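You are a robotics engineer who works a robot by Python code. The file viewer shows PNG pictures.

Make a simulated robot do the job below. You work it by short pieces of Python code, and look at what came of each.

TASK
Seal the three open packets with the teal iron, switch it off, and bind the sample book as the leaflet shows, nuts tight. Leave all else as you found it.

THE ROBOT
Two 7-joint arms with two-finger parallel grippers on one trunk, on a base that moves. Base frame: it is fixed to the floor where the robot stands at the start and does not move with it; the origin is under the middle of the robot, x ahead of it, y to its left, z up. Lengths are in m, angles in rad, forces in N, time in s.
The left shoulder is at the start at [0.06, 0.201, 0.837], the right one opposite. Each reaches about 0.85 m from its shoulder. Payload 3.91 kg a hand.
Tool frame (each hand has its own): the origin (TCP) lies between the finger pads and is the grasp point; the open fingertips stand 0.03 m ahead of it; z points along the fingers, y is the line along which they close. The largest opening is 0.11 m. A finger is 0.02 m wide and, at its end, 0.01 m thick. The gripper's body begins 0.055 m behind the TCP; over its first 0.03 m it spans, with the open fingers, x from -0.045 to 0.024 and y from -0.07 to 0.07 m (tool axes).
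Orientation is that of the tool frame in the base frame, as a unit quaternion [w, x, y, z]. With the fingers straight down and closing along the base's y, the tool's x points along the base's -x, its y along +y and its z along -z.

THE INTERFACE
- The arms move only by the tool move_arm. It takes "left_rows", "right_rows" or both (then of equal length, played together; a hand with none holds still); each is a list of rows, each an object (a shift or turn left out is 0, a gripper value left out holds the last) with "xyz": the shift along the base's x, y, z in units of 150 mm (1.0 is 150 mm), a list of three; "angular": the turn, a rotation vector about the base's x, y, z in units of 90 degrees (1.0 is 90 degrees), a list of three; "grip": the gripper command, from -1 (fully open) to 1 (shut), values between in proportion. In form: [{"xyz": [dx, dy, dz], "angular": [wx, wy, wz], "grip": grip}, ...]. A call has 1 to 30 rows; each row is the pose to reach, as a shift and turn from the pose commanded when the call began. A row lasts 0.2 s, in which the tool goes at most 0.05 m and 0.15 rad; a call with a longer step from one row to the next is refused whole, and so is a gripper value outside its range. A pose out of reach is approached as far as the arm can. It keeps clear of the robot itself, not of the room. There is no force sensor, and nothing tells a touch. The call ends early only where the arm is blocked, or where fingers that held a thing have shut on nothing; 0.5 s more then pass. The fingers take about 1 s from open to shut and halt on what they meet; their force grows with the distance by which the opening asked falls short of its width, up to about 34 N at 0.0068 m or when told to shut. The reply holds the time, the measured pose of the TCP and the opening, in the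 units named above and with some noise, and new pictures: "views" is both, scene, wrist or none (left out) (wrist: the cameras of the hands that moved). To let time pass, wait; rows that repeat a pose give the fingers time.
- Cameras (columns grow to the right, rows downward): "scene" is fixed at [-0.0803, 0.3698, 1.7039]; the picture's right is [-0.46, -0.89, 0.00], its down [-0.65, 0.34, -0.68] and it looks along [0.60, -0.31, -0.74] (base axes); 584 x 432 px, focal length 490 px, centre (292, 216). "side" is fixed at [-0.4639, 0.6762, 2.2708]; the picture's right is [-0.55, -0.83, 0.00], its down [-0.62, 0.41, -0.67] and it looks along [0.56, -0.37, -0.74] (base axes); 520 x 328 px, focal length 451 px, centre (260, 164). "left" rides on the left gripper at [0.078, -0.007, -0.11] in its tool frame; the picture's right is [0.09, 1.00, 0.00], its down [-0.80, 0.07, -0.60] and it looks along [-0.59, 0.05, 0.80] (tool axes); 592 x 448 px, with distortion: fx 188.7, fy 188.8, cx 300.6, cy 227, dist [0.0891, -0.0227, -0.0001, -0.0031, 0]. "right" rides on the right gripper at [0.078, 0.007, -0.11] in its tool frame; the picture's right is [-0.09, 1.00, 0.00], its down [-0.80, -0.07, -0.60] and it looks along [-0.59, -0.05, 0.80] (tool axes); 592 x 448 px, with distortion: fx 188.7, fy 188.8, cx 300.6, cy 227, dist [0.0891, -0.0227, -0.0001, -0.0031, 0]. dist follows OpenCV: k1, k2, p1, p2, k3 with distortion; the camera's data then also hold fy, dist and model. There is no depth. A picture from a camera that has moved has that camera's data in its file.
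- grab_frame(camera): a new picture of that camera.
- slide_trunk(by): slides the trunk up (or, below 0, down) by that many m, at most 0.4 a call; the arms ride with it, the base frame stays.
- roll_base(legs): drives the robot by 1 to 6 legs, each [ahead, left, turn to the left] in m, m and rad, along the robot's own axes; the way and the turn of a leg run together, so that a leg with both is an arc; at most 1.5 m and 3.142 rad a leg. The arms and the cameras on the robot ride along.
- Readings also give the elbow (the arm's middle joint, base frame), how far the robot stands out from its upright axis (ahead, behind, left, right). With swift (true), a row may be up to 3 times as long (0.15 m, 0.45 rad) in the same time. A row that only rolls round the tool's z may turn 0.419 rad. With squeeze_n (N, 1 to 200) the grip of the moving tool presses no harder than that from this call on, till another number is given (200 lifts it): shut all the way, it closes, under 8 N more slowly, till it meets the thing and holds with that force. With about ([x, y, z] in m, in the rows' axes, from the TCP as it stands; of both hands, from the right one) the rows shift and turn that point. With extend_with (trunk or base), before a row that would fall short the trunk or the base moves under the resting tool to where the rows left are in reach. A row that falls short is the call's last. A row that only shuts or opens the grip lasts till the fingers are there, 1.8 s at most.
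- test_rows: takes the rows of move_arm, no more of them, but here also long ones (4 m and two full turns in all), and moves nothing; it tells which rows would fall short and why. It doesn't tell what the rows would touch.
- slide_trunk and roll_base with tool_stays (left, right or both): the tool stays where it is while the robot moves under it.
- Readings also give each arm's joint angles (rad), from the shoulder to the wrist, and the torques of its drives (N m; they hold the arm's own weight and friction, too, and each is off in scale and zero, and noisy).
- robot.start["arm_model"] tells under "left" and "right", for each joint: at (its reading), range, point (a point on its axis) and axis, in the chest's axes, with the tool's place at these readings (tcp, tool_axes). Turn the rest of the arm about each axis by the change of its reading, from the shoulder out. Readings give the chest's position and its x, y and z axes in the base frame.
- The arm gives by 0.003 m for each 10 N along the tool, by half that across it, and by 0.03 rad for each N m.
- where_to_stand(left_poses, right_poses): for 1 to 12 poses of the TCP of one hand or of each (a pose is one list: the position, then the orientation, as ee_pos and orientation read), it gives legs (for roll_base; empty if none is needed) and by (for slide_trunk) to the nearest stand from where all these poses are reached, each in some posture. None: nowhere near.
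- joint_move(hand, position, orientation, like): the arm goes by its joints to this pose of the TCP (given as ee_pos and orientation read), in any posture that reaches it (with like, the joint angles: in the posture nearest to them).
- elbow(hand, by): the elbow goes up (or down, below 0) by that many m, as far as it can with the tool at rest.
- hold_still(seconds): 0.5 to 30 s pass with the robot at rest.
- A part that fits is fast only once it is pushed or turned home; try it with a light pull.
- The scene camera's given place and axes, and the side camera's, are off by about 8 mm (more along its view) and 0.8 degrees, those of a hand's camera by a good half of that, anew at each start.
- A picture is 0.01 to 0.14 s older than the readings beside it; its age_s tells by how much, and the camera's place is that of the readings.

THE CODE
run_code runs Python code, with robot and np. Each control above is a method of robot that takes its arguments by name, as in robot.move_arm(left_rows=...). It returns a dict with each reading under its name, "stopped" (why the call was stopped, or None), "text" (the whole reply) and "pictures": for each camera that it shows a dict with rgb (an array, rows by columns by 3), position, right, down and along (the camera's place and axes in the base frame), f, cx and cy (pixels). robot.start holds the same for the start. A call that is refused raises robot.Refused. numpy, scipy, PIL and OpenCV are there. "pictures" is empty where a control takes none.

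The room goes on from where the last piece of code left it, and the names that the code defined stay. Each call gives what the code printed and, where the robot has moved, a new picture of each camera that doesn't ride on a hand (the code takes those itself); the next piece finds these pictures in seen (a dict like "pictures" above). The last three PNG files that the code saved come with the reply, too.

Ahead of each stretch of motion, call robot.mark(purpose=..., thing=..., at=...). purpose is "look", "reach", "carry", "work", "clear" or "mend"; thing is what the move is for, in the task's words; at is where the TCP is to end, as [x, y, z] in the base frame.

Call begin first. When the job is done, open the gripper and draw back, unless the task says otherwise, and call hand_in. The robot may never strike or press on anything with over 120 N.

Request:
begin()

```text
The code runs in /workdir/runs/start0.
time: 0.0
left_ee_pos: [0.4414, -0.0611, 0.9965]
left_orientation: [-0.001, 0.0, 1.0, 0.001]
left_gripper_width: 0.1101
left_joint angles: [-0.805, 0.709, -0.066, 0.874, -0.216, 1.798, 0.724]
left_joint torques: [-3.18, -9.03, 0.21, -8.37, -0.03, 0.07, 0.03]
left_elbow: [0.2161, 0.1437, 1.1338]
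right_ee_pos: [0.2951, -0.3334, 1.0442]
right_orientation: [0.0, 0.0, 1.0, 0.001]
right_gripper_width: 0.1098
right_joint angles: [0.154, -0.185, 0.173, 1.424, -0.335, 1.887, -0.091]
right_joint torques: [-0.95, -3.13, 2.33, -7.29, -0.04, 0.0, 0.02]
right_elbow: [0.0015, -0.3056, 1.1536]
trunk travel left (down, up): [-0.281, 0.309]
robot x, y, heading: [-0.0004, -0.0016, 0.0]
stands out: [0.494, 0.287, 0.298, 0.404]
chest position: [0.0015, -0.001, 0.8371]
chest axes: [[1.0, 0.0, -0.0012], [0.0, 1.0, 0.001], [0.0012, -0.001, 1.0]]
at 0 s; pictures: scene, side
```

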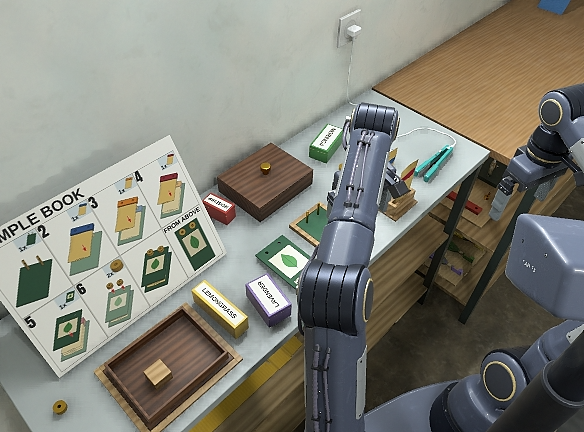

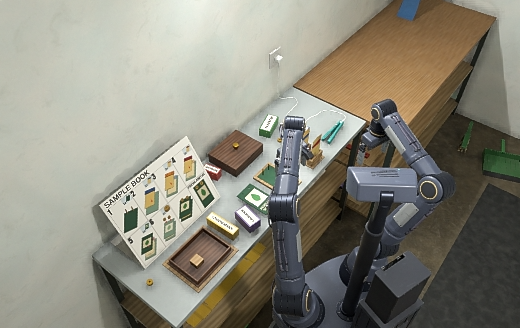

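```python
from PIL import Image
import cv2, json
print(robot.start.keys())
print(robot.start['arm_model'])
def save(p,name,crop=None,s=2):
    im=Image.fromarray(np.asarray(p['rgb']).astype(np.uint8))
    if crop: im=im.crop(crop)
    im=im.resize((int(im.width*s),int(im.height*s)),Image.LANCZOS); im.save(name)
P={}
for c in ['scene','left','right']:
    r=robot.grab_frame(camera=c); P[c]=r['pictures'][c]
    print(c,{k:v for k,v in P[c].items() if k!='rgb'})
save(P['scene'],'a.png',s=2.5);save(P['left'],'b.png');save(P['right'],'c.png')
```

```text
dict_keys(['stopped', 'text', 'time', 'left_ee_pos', 'left_orientation', 'left_gripper_width', 'left_joint angles', 'left_joint torques', 'left_elbow', 'right_ee_pos', 'right_orientation', 'right_gripper_width', 'right_joint angles', 'right_joint torques', 'right_elbow', 'trunk travel left (down, up)', 'robot x, y, heading', 'stands out', 'chest position', 'chest axes', 'pictures', 'arm_model'])
{'left': {'at': [-0.8046, 0.70843, -0.06702, 0.87389, -0.21625, 1.79717, 0.72484], 'range': [[-2.25147, 2.25147], [-1.46608, 2.05949], [-2.56563, 2.56563], [0.03491, 2.6529], [-2.86234, 2.86234], [-2.00713, 2.00713], [-3.00197, 3.00197]], 'point': [[0.0591, 0.1469, -0.151], [0.059, 0.2022, 0.0001], [0.1046, 0.184, 0.0888], [0.2111, 0.1417, 0.2958], [0.2839, 0.0772, 0.3184], [0.4386, -0.0598, 0.3664], [0.4387, -0.0599, 0.2964]], 'axis': [[-0.0012, 0.3438, 0.9391], [0.7208, 0.6512, -0.2375], [-0.4501, 0.1791, -0.8748], [0.6839, 0.6991, -0.2087], [-0.7292, 0.6458, -0.2262], [0.663, 0.7487, 0.0003], [-0.0016, 0.001, 1.0]], 'slides': [False, False, False, False, False, False, False], 'tcp': [0.4389, -0.06, 0.1614], 'tool_axes': [[-1.0, 0.0, -0.0016], [0.0, 1.0, -0.001], [0.0016, -0.001, -1.0]]}, 'right': {'at': [0.15272, -0.18448, 0.17261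, 1.42454, -0.33563, 1.88722, -0.09023], 'range': [[-2.25147, 2.25147], [-1.46608, 2.05949], [-2.56563, 2.56563], [0.03491, 2.6529], [-2.86234, 2.86234], [-2.00713, 2.00713], [-3.00197, 3.00197]], 'point': [[0.0591, -0.1456, -0.1507], [0.059, -0.2006, 0.0005], [0.0405, -0.232, 0.0951], [-0.0027, -0.3054, 0.3159], [0.0917, -0.3139, 0.3471], [0.2925, -0.332, 0.4134], [0.2926, -0.3321, 0.3434]], 'axis': [[0.0012, 0.342, -0.9397], [0.1518, 0.9288, 0.3382], [-0.1824, -0.31, 0.9331], [-0.0174, 0.9499, 0.3122], [0.946, -0.0855, 0.3127], [0.0902, 0.9959, -0.0008], [0.0015, -0.0009, -1.0]], 'slides': [False, False, False, False, False, False, False], 'tcp': [0.2928, -0.3322, 0.2084], 'tool_axes': [[-1.0, 0.0001, -0.0015], [0.0001, 1.0, -0.0009], [0.0015, -0.0009, -1.0]]}}
scene {'position': array([-0.0803,  0.3698,  1.7039]), 'right': array([-0.4639, -0.8859,  0.    ]), 'down': array([-0.6512,  0.341 , -0.6779]), 'along': array([ 0.6006, -0.3145, -0.7351]), 'f': 490.1, 'cx': 292.0, 'cy': 216.0, 'age_s': 0.13}
left {'position': array([ 0.3636, -0.0678,  1.1076]), 'right': array([-0.0879,  0.9961,  0.0015]), 'down': array([0.8017, 0.0699, 0.5936]), 'along': array([ 0.5913,  0.0535, -0.8047]), 'f': 188.7, 'cx': 300.6, 'cy': 227.0, 'fy': 188.8, 'dist': array([ 0.0891, -0.0227, -0.0001, -0.0031,  0.    ]), 'model': 'radial', 'age_s': 0.051}
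right {'position': array([ 0.2168, -0.3275,  1.1539]), 'right': array([8.700e-02, 9.962e-01, 1.000e-04]), 'down': array([ 0.8028, -0.0701,  0.5922]), 'along': array([ 0.59  , -0.0514, -0.8058]), 'f': 188.7, 'cx': 300.6, 'cy': 227.0, 'fy': 188.8, 'dist': array([ 0.0891, -0.0227, -0.0001, -0.0031,  0.    ]), 'model': 'radial', 'age_s': 0.05}
at 0 s; pictures: a.png, b.png, c.png
```

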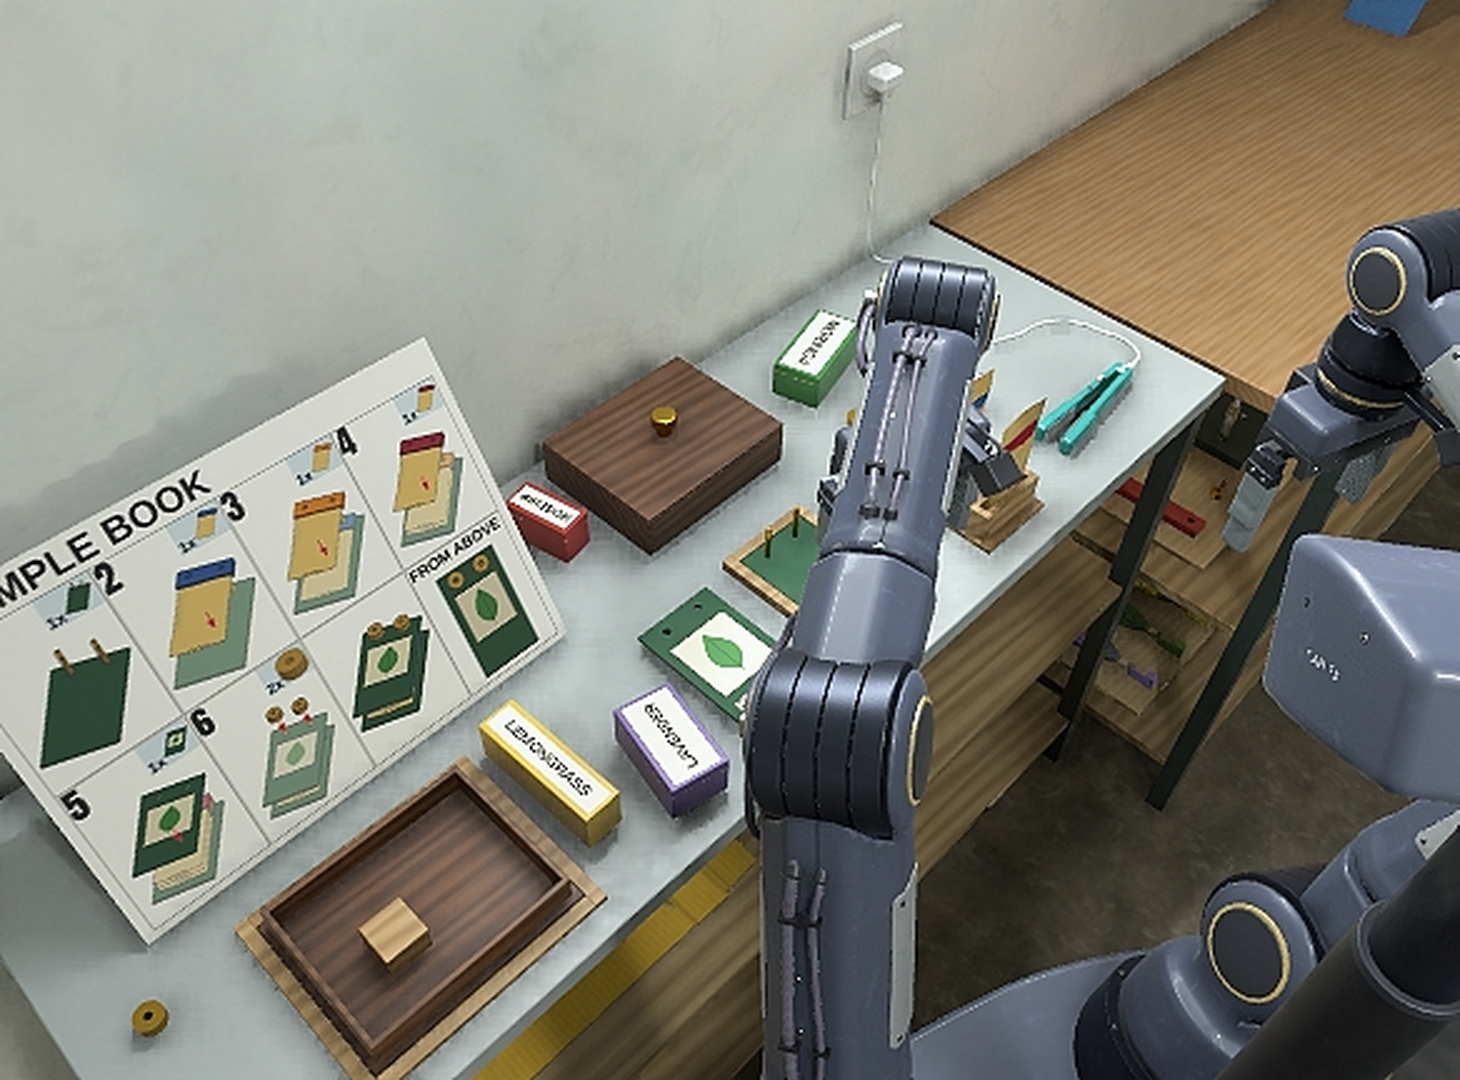

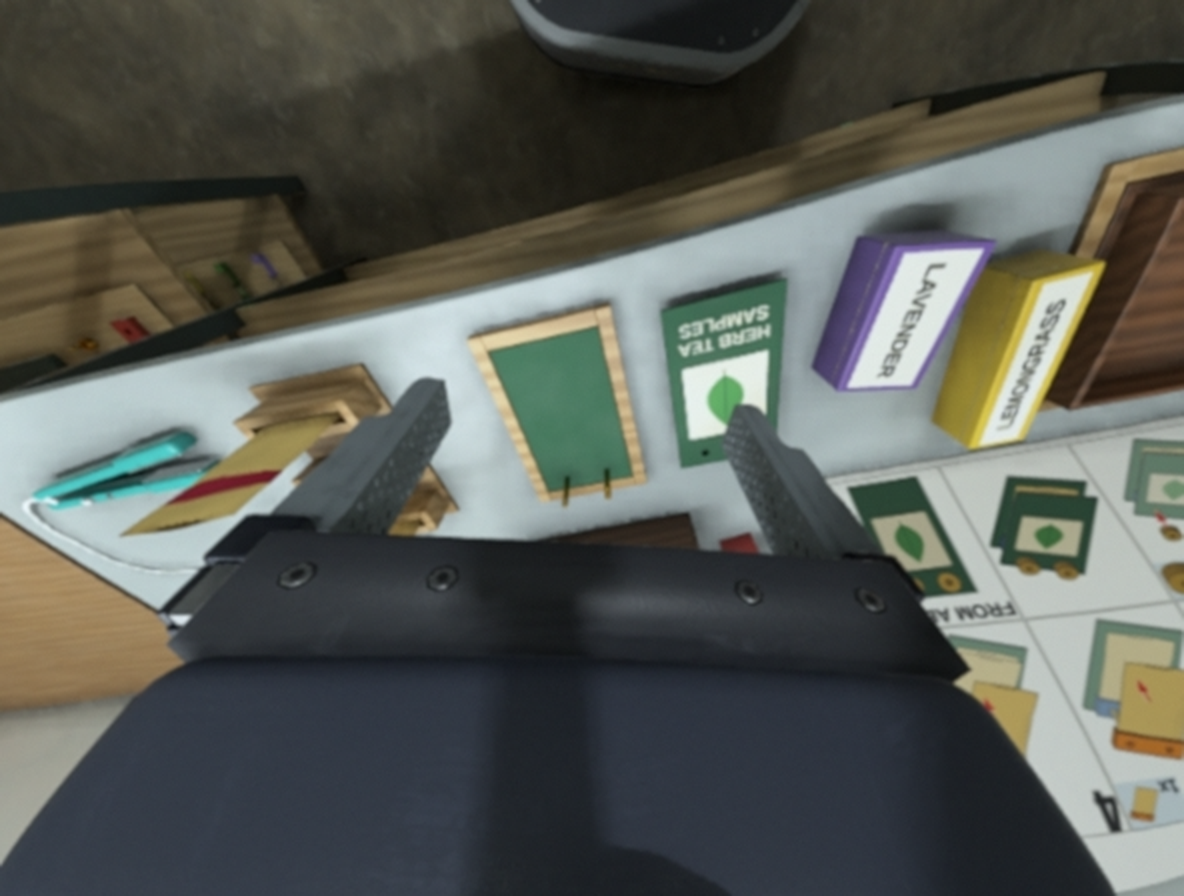

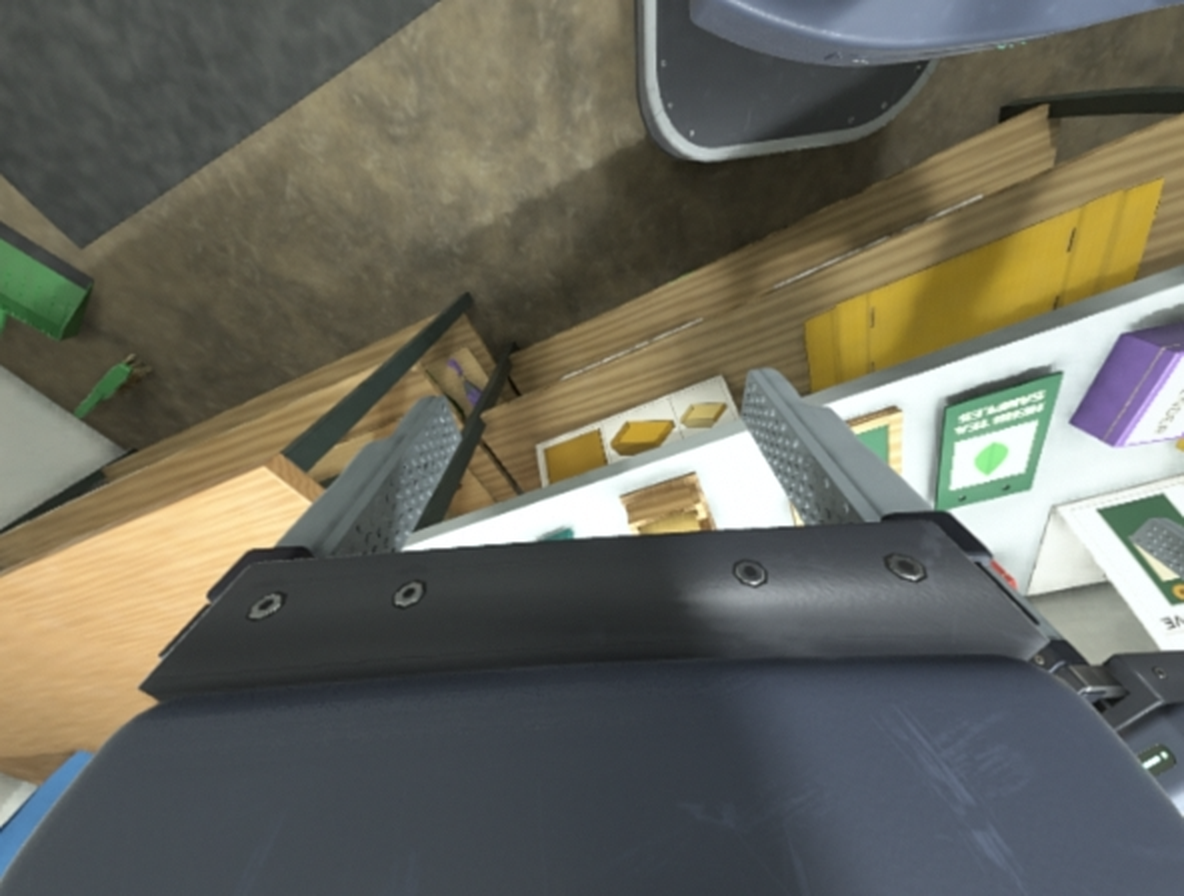

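```python
def avg(cam,n=6):
    ps=[robot.grab_frame(camera=cam)['pictures'][cam] for i in range(n)]
    p=dict(ps[-1]); p['rgb']=np.mean([np.asarray(q['rgb']).astype(float) for q in ps],0)
    for k in ['position','right','down','along']:
        p[k]=np.mean([q[k] for q in ps],0)
    return p
P['scene']=avg('scene');P['side']=avg('side');P['left']=avg('left');P['right']=avg('right')
P0=dict(P)
save(P['scene'],'a.png',(0,125,240,385),5)
save(P['side'],'b.png',(80,100,370,310),5)
save(P['scene'],'c.png',(270,90,490,260),6)
```

```text
at 0 s; pictures: a.png, b.png, c.png
```

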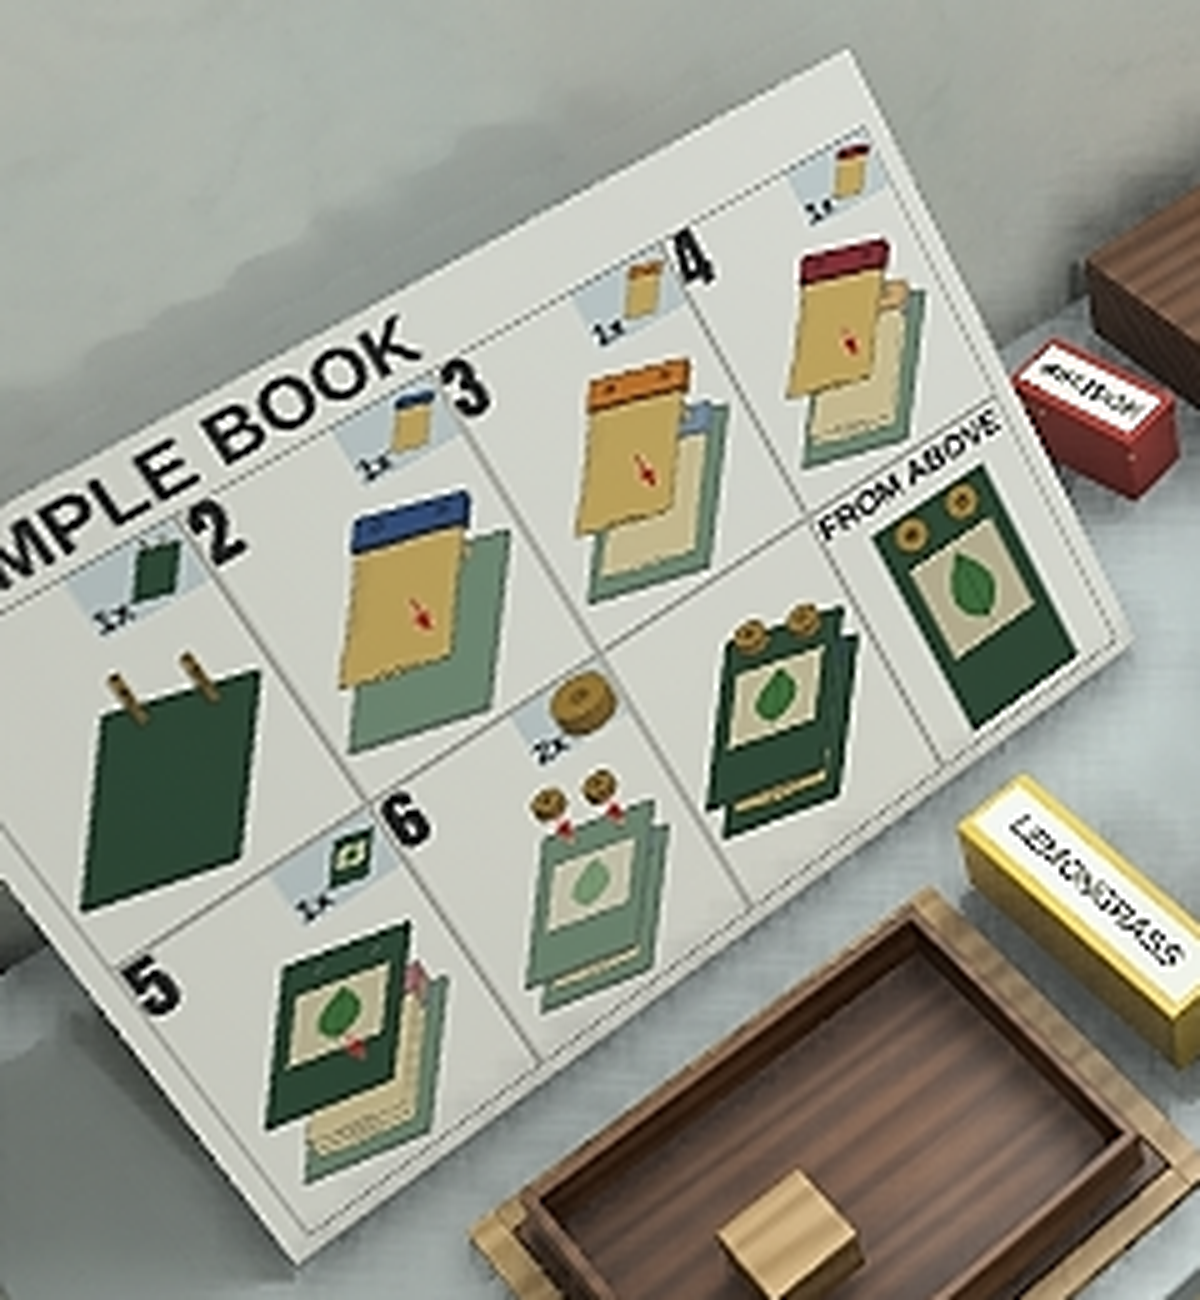

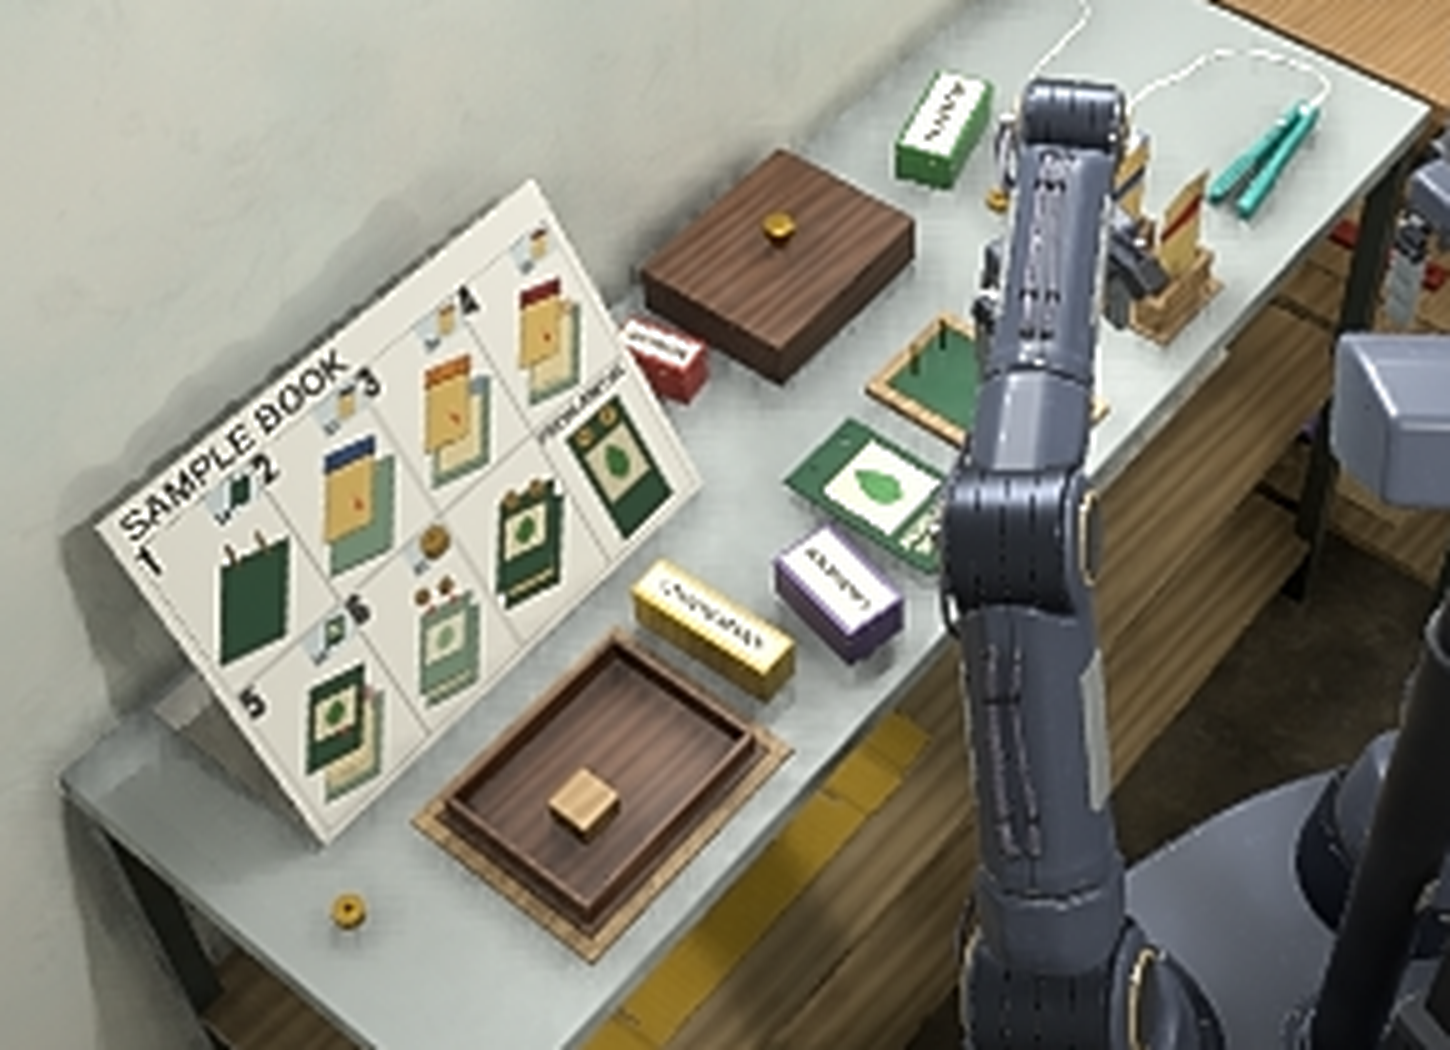

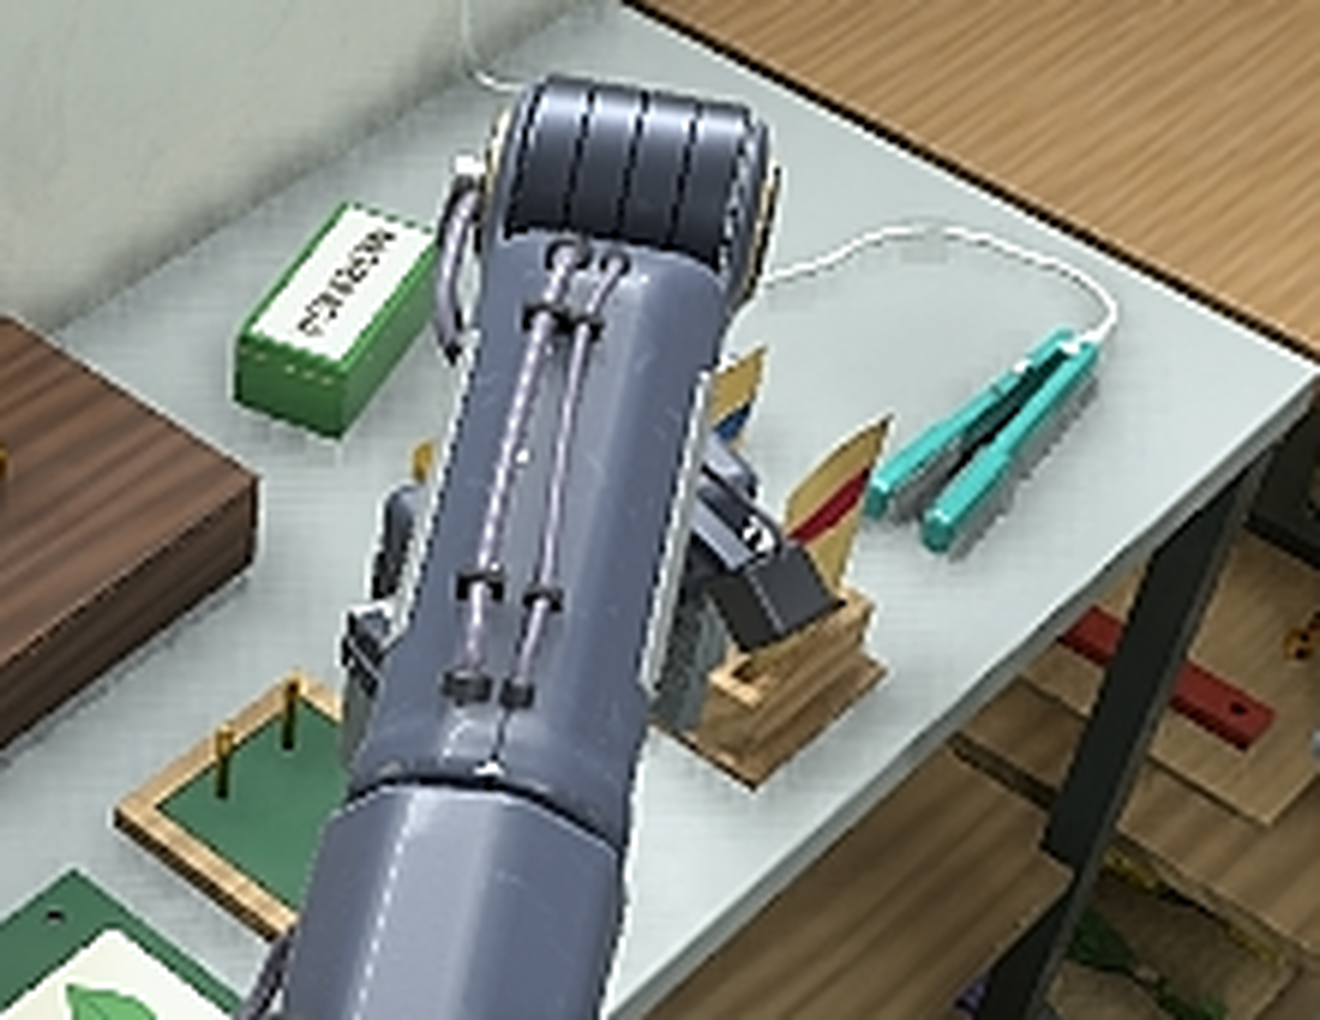

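```python
from scipy.spatial.transform import Rotation as Rot
np.set_printoptions(precision=4,suppress=True)
def ray(p,u,v):
    if 'dist' in p and p['dist'] is not None:
        K=np.array([[p['f'],0,p['cx']],[0,p['fy'],p['cy']],[0,0,1.]])
        xy=cv2.undistortPointsIter(np.array([[[u,v]]],float),K,np.array(p['dist'],float),None,None,(3,100,1e-9))[0,0]
    else: xy=[(u-p['cx'])/p['f'],(v-p['cy'])/p['f']]
    d=xy[0]*np.array(p['right'])+xy[1]*np.array(p['down'])+np.array(p['along'])
    return np.array(p['position']),d/np.linalg.norm(d)
def onz(p,u,v,z):
    o,d=ray(p,u,v); return o+d*(z-o[2])/d[2]
def proj(p,X):
    X=np.atleast_2d(X)-np.array(p['position'])
    c=np.stack([X@p['right'],X@p['down'],X@p['along']],1)
    if 'dist' in p and p['dist'] is not None:
        K=np.array([[p['f'],0,p['cx']],[0,p['fy'],p['cy']],[0,0,1.]])
        return cv2.projectPoints(c,np.zeros(3),np.zeros(3),K,np.array(p['dist'],float))[0][:,0]
    return np.stack([p['cx']+p['f']*c[:,0]/c[:,2],p['cy']+p['f']*c[:,1]/c[:,2]],1)
def tri(*obs):
    A=np.zeros((3,3));b=np.zeros(3);R=[]
    for p,u,v in obs:
        o,d=ray(p,u,v);M=np.eye(3)-np.outer(d,d);A+=M;b+=M@o;R.append((o,M))
    X=np.linalg.solve(A,b)
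    return X,np.array([np.linalg.norm(M@(X-o)) for o,M in R])
S=P['scene'];D=P['side'];L=P['left'];Rr=P['right']
sc=lambda u,v:(S,270+(u+.5)/6-.5,90+(v+.5)/6-.5)
sd=lambda u,v:(D,80+(u+.5)/5-.5,100+(v+.5)/5-.5)
l2=lambda u,v:(L,u/2-.25,v/2-.25)
r2=lambda u,v:(Rr,u/2-.25,v/2-.25)
print('cover corner',tri(sc(75,872),sd(853,420),l2(682,466),r2(936,511)))
print('post L top',tri(sc(224,735),sd(915,343),l2(608,497)))
print('post R top',tri(sc(293,685),sd(944,315),l2(566,504)))
print('post L base',tri(sc(222,795),sd(915,373),l2(606,469)))
print('post R base',tri(sc(288,748),sd(942,346),l2(568,477)))
print('red top corner',tri(sc(890,415),sd(1206,170),l2(122,535)))
print('iron hinge',tri(sc(1080,342),sd(1307,108),l2(42,500)))
print('iron tip near',tri(sc(935,530),sd(1246,208),l2(188,440)))
save(L,'a.png',(0,150,260,320),5);save(L,'b.png',(220,120,420,290),6)
```

```text
cover corner (array([0.5865, 0.0391, 0.8122]), array([0.0146, 0.0148, 0.0066, 0.0039]))
post L top (array([ 0.6086, -0.0378,  0.8381]), array([0.0105, 0.0127, 0.003 ]))
post R top (array([ 0.6216, -0.0771,  0.8373]), array([0.0098, 0.0122, 0.0035]))
post L base (array([ 0.6111, -0.0397,  0.7954]), array([0.0125, 0.0128, 0.0013]))
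post R base (array([ 0.6262, -0.0789,  0.7922]), array([0.0108, 0.0126, 0.0025]))
red top corner (array([ 0.5223, -0.2692,  0.9814]), array([0.0091, 0.0071, 0.002 ]))
iron hinge (array([ 0.6182, -0.4752,  0.8719]), array([0.0088, 0.008 , 0.0008]))
iron tip near (array([ 0.5564, -0.3514,  0.8629]), array([0.0105, 0.0101, 0.0007]))
at 0 s; pictures: a.png, b.png
```

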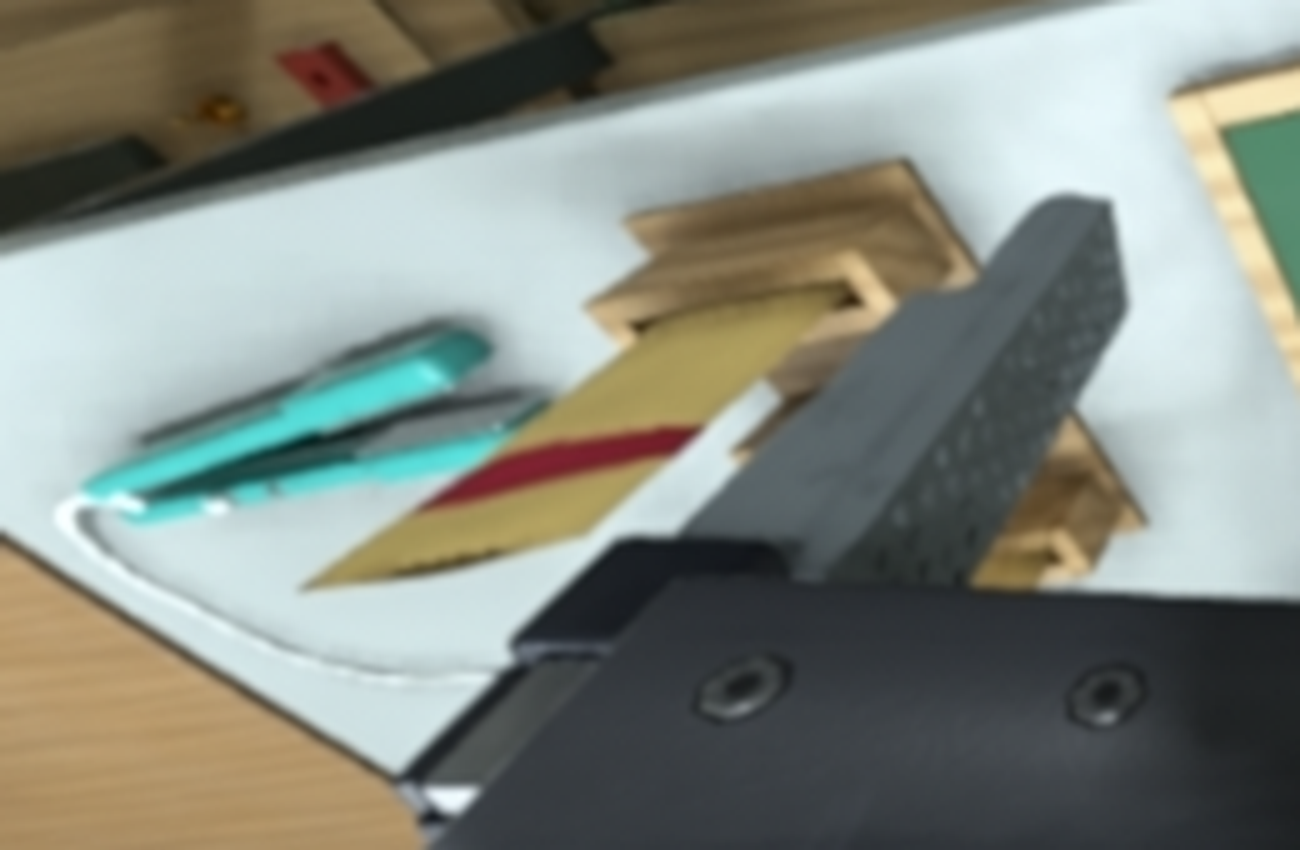

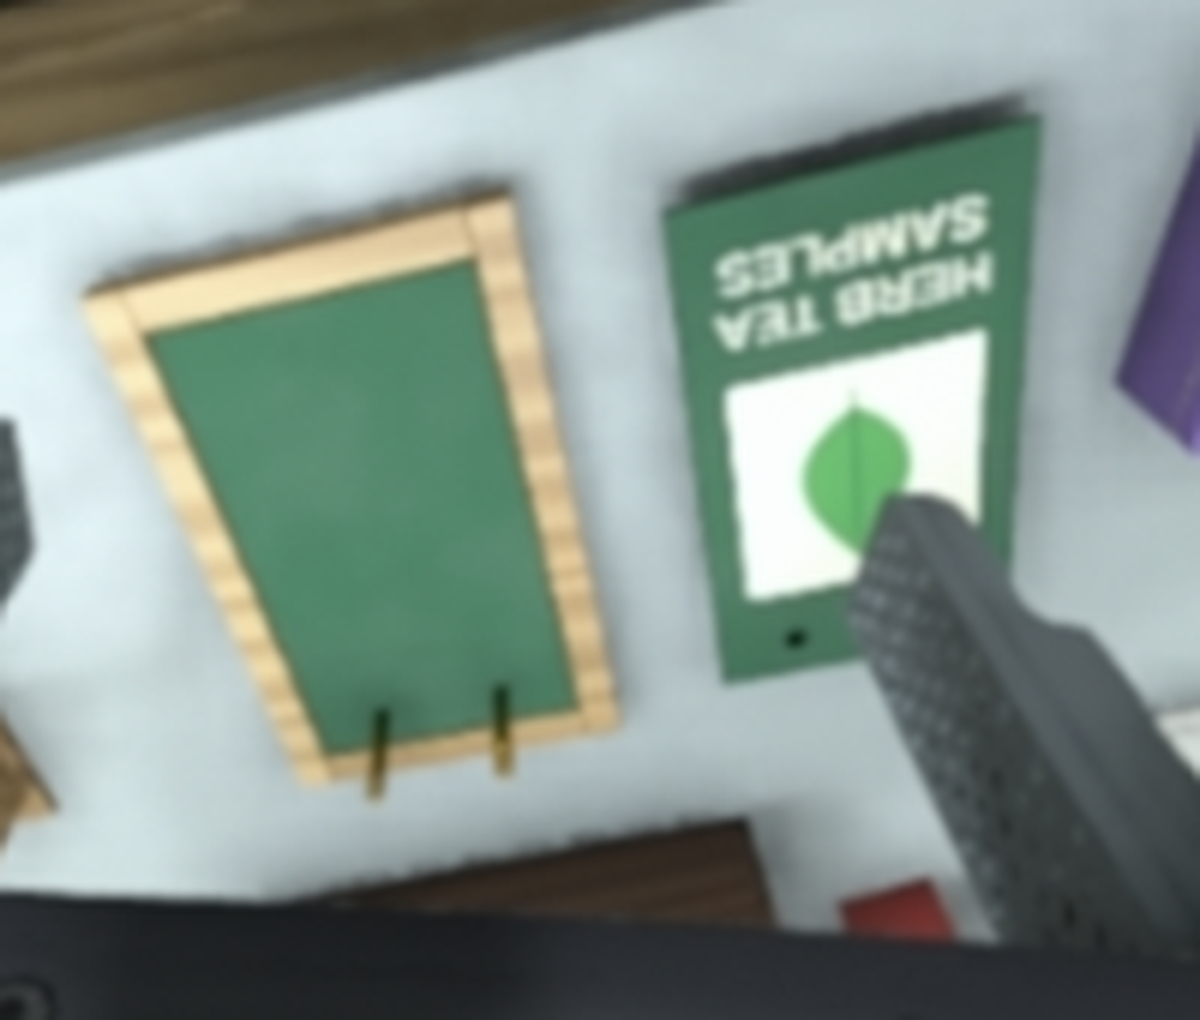

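```python
for z in (0.79,0.81):
  print(z)
  for n,o in [('hinge',sc(1080,342)),('hinge',sd(1307,108)),('hinge',l2(42,500)),('tipn',sc(935,530)),('tipn',l2(188,440)),('tipf',sc(878,500)),('holder c',sc(752,790)),('holder c',l2(362,365)),('holder c',r2(695,473)),('nut1',sd(347,910)),('nut1',(S,60,407)),('nut2',sd(996,200)),('table corner',sc(1318,378)),('edge',sc(610,1010))]:
    print(n,onz(*o,z))
print(tri(l2(362,365),r2(695,473),sc(752,790)))
print(tri(l2(786,280),r2(1062,373)),tri(l2(661,310),r2(946,396)),tri(l2(682,466),r2(936,511)),tri(l2(611,306),r2(900,408)))
def q2R(q): return Rot.from_quat([q[1],q[2],q[3],q[0]])
def R2q(R): x=R.as_quat(); return [float(x[3]),float(x[0]),float(x[1]),float(x[2])]
rs=[robot.grab_frame(camera='side') for i in range(8)]
print(rs[0].keys())
print(rs[0]['text'])
```

```text
0.79
hinge [ 0.6972 -0.5563  0.79  ]
hinge [ 0.6726 -0.5446  0.79  ]
hinge [ 0.7056 -0.6171  0.79  ]
tipn [ 0.6227 -0.4098  0.79  ]
tipn [ 0.6139 -0.4372  0.79  ]
tipf [ 0.651  -0.3993  0.79  ]
holder c [ 0.5306 -0.2419  0.79  ]
holder c [ 0.5195 -0.2605  0.79  ]
holder c [ 0.5216 -0.2382  0.79  ]
nut1 [0.3997 0.5832 0.79  ]
nut1 [0.4377 0.5872 0.79  ]
nut2 [ 0.7351 -0.2201  0.79  ]
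table corner [ 0.6229 -0.6398  0.79  ]
edge [ 0.4612 -0.1241  0.79  ]
0.81
hinge [ 0.6802 -0.5361  0.81  ]
hinge [ 0.6573 -0.5282  0.81  ]
hinge [ 0.684  -0.5826  0.81  ]
tipn [ 0.6073 -0.3928  0.81  ]
tipn [ 0.5982 -0.414   0.81  ]
tipf [ 0.635  -0.3825  0.81  ]
holder c [ 0.5172 -0.2285  0.81  ]
holder c [ 0.5096 -0.2483  0.81  ]
holder c [ 0.5048 -0.2431  0.81  ]
nut1 [0.388  0.5845 0.81  ]
nut1 [0.4264 0.5825 0.81  ]
nut2 [ 0.7189 -0.208   0.81  ]
table corner [ 0.6076 -0.6177  0.81  ]
edge [ 0.4493 -0.1133  0.81  ]
(array([ 0.5149, -0.2414,  0.8039]), array([0.01  , 0.0039, 0.0108]))
(array([0.411 , 0.0675, 0.8198]), array([0.0043, 0.0043])) (array([ 0.4352, -0.0121,  0.8109]), array([0.0082, 0.0082])) (array([0.5736, 0.0281, 0.8267]), array([0.0028, 0.0028])) (array([ 0.4382, -0.0516,  0.815 ]), array([0.0042, 0.0042]))
dict_keys(['stopped', 'text', 'taken', 'pictures'])
taken
at 0 s; pictures: none, as the robot has not moved
```

```python
from scipy.spatial.transform import Slerp
R0=q2R([0,0,1,0])
def Rz(d): return Rot.from_euler('z',d,degrees=True)
def down(yaw): return Rz(yaw)*R0
cmd={h:[np.array(robot.start[h+'_ee_pos']),R0] for h in('left','right')}
grp={'left':-1.,'right':-1.}
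last=robot.start
def w2g(w): return float(np.clip(1-2*w/0.11,-1,1))
def plan(h,wps,v=0.04,w=0.13,n=None,rnd=0.03,ease=True):
    # wps: (pos,R,width or None); returns list of (pos,R,grip)
    ps=[cmd[h][0]];Rs=[cmd[h][1]];gs=[grp[h]]
    for wp in wps:
        ps.append(np.array(wp[0],float) if wp[0] is not None else ps[-1]);Rs.append(wp[1] if len(wp)>1 and wp[1] is not None else Rs[-1]);gs.append(w2g(wp[2]) if len(wp)>2 and wp[2] is not None else gs[-1])
    ps=np.array(ps)
    T=np.r_[0,np.cumsum([max(np.linalg.norm(ps[i+1]-ps[i])/v,(Rs[i+1]*Rs[i].inv()).magnitude()/w,1e-3) for i in range(len(ps)-1)])]
    sl=Slerp(T,Rot.concatenate(Rs))
    lin=lambda t:np.array([np.interp(t,T,ps[:,k]) for k in range(3)])
    def pos(t):
        for i in range(1,len(ps)-1):
            la=np.linalg.norm(ps[i]-ps[i-1]);lb=np.linalg.norm(ps[i+1]-ps[i])
            if min(la,lb)<1e-6 or rnd==0: continue
            ta=T[i]-(T[i]-T[i-1])*min(.45,rnd/la);tb=T[i]+(T[i+1]-T[i])*min(.45,rnd/lb)
            if ta<t<tb:
                s=(t-ta)/(tb-ta); return (1-s)**2*lin(ta)+2*s*(1-s)*ps[i]+s*s*lin(tb)
        return lin(t)
    if n is None: n=int(np.ceil(T[-1]+(1 if ease and T[-1]>1.5 else 0)))
    st=np.ones(n)
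    if ease and n>2: st[0]=st[-1]=.5
    ts=np.minimum(np.cumsum(st)/st.sum()*T[-1],T[-1])
    return [(pos(t),sl(t),float(np.interp(t,T,gs))) for t in ts]
def torows(h,pl):
    p0,Rr0=cmd[h]
    return [{'xyz':((p-p0)/.15).tolist(),'angular':((R*Rr0.inv()).as_rotvec()/(np.pi/2)).tolist(),'grip':g} for p,R,g in pl]
def rep(r,hs=('left','right')):
    for h in hs:
        e=(q2R(r[h+'_orientation'])*cmd[h][1].inv()).as_rotvec()
        print(h,'t',r['time'],'pos',r[h+'_ee_pos'],'err mm',np.round((np.array(r[h+'_ee_pos'])-cmd[h][0])*1000,1),'rot err',np.round(e,3),'w',r[h+'_gripper_width'],'\n   q',r[h+'_joint angles'],'tq',r[h+'_joint torques'])
def run(pls,quiet=False,**kw):
    global last
    n=len(next(iter(pls.values())))
    k=int(np.ceil(n/30)); m=int(np.ceil(n/k))
    for i in range(0,n,m):
        a={h+'_rows':torows(h,pl[i:i+m]) for h,pl in pls.items()}
        r=robot.move_arm(**a,**kw); last=r
        for h,pl in pls.items():
            p,R,g=pl[i:i+m][-1]; cmd[h]=[p,R]; grp[h]=g
        if r['stopped']:
            print('STOPPED',r['stopped']);print(r['text']); rep(r,pls.keys())
            for h in pls: cmd[h]=[np.array(r[h+'_ee_pos']),q2R(r[h+'_orientation'])]
            raise RuntimeError('stopped')
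    if not quiet: rep(r,pls.keys())
    return r
def go(h,wps,v=0.04,w=0.13,n=None,rnd=0.03,**kw): return run({h:plan(h,wps,v,w,n,rnd)},**kw)
def go2(wl,wr,v=0.04,w=0.13,**kw):
    n=max(len(plan('left',wl,v,w)),len(plan('right',wr,v,w)))
    return run({'left':plan('left',wl,v,w,n),'right':plan('right',wr,v,w,n)},**kw)
def grip(h,width,**kw):
    global last
    grp[h]=w2g(width); r=robot.move_arm(**{h+'_rows':[{'grip':grp[h]}]},**kw); last=r
    print(h,'t',r['time'],'width',r[h+'_gripper_width'],r['stopped']); return r
def test(h,wps):
    r=robot.test_rows(**{h+'_rows':torows(h,[(np.array(w[0]),w[1],grp[h]) for w in wps])}); print(r['text']); return r
PIC={}
def snap(h,name,n=4):
    p=avg(h,n); p['cam']=h; PIC[name]=p
    if h in cmd: p['cmd']=(cmd[h][0].copy(),cmd[h][1]); p['w']=last[h+'_gripper_width']
    return p
for k,nm in [('scene','S0'),('side','D0'),('left','L0'),('right','R0')]: P0[k]['cam']=k; PIC[nm]=P0[k]
wr=[([0.645,-0.475,0.98],down(-67))]; wl=[([0.36,0.17,1.03],down(18))]
test('right',wr+[([0.655,-0.48,0.825],down(-67))]);test('left',wl)
robot.mark(purpose='reach',thing='teal iron',at=[0.645,-0.475,0.98])
r=go2(wl,wr)
save(snap('right','R1'),'a.png',s=2.5);save(snap('left','L1'),'b.png',s=2.5);snap('side','D1');save(snap('scene','S1'),'c.png',(230,90,500,310),5)
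```

```text
right hand would fall short: row 1, 2 (row 1: joint 6 at its end (1 is at the shoulder); short by 0.121 m and 0.367 rad; no clear posture reaches the last pose from here; it does with the base 0.1 m ahead and 0.0 to the left; it does with the tool turned by [-0.192, -0.489, 0.0] rad about the base axes; with extend_with the robot looks for a place from which the rows are in reach)
every row is in reach
left t 3.8 pos [0.3791, 0.112, 1.0246] err mm [ 19.1 -58.   -5.4] rot err [-0.005  0.003 -0.082] w 0.1101 
   q [-0.721, 0.22, -0.152, 1.326, -0.262, 1.784, 0.77] tq [-1.66, -4.07, 0.39, -7.49, -0.1, 0.12, -0.05]
right t 3.8 pos [0.5321, -0.4281, 1.0003] err mm [-112.9   46.9   20.3] rot err [ 0.005 -0.003  0.379] w 0.1098 
   q [0.079, 0.696, -0.496, 0.339, 0.0, 2.011, 0.342] tq [-5.25, -11.09, -0.4, -7.72, -0.04, 0.09, 0.05]
at 4 s; pictures: scene, side, a.png, b.png, c.png
```

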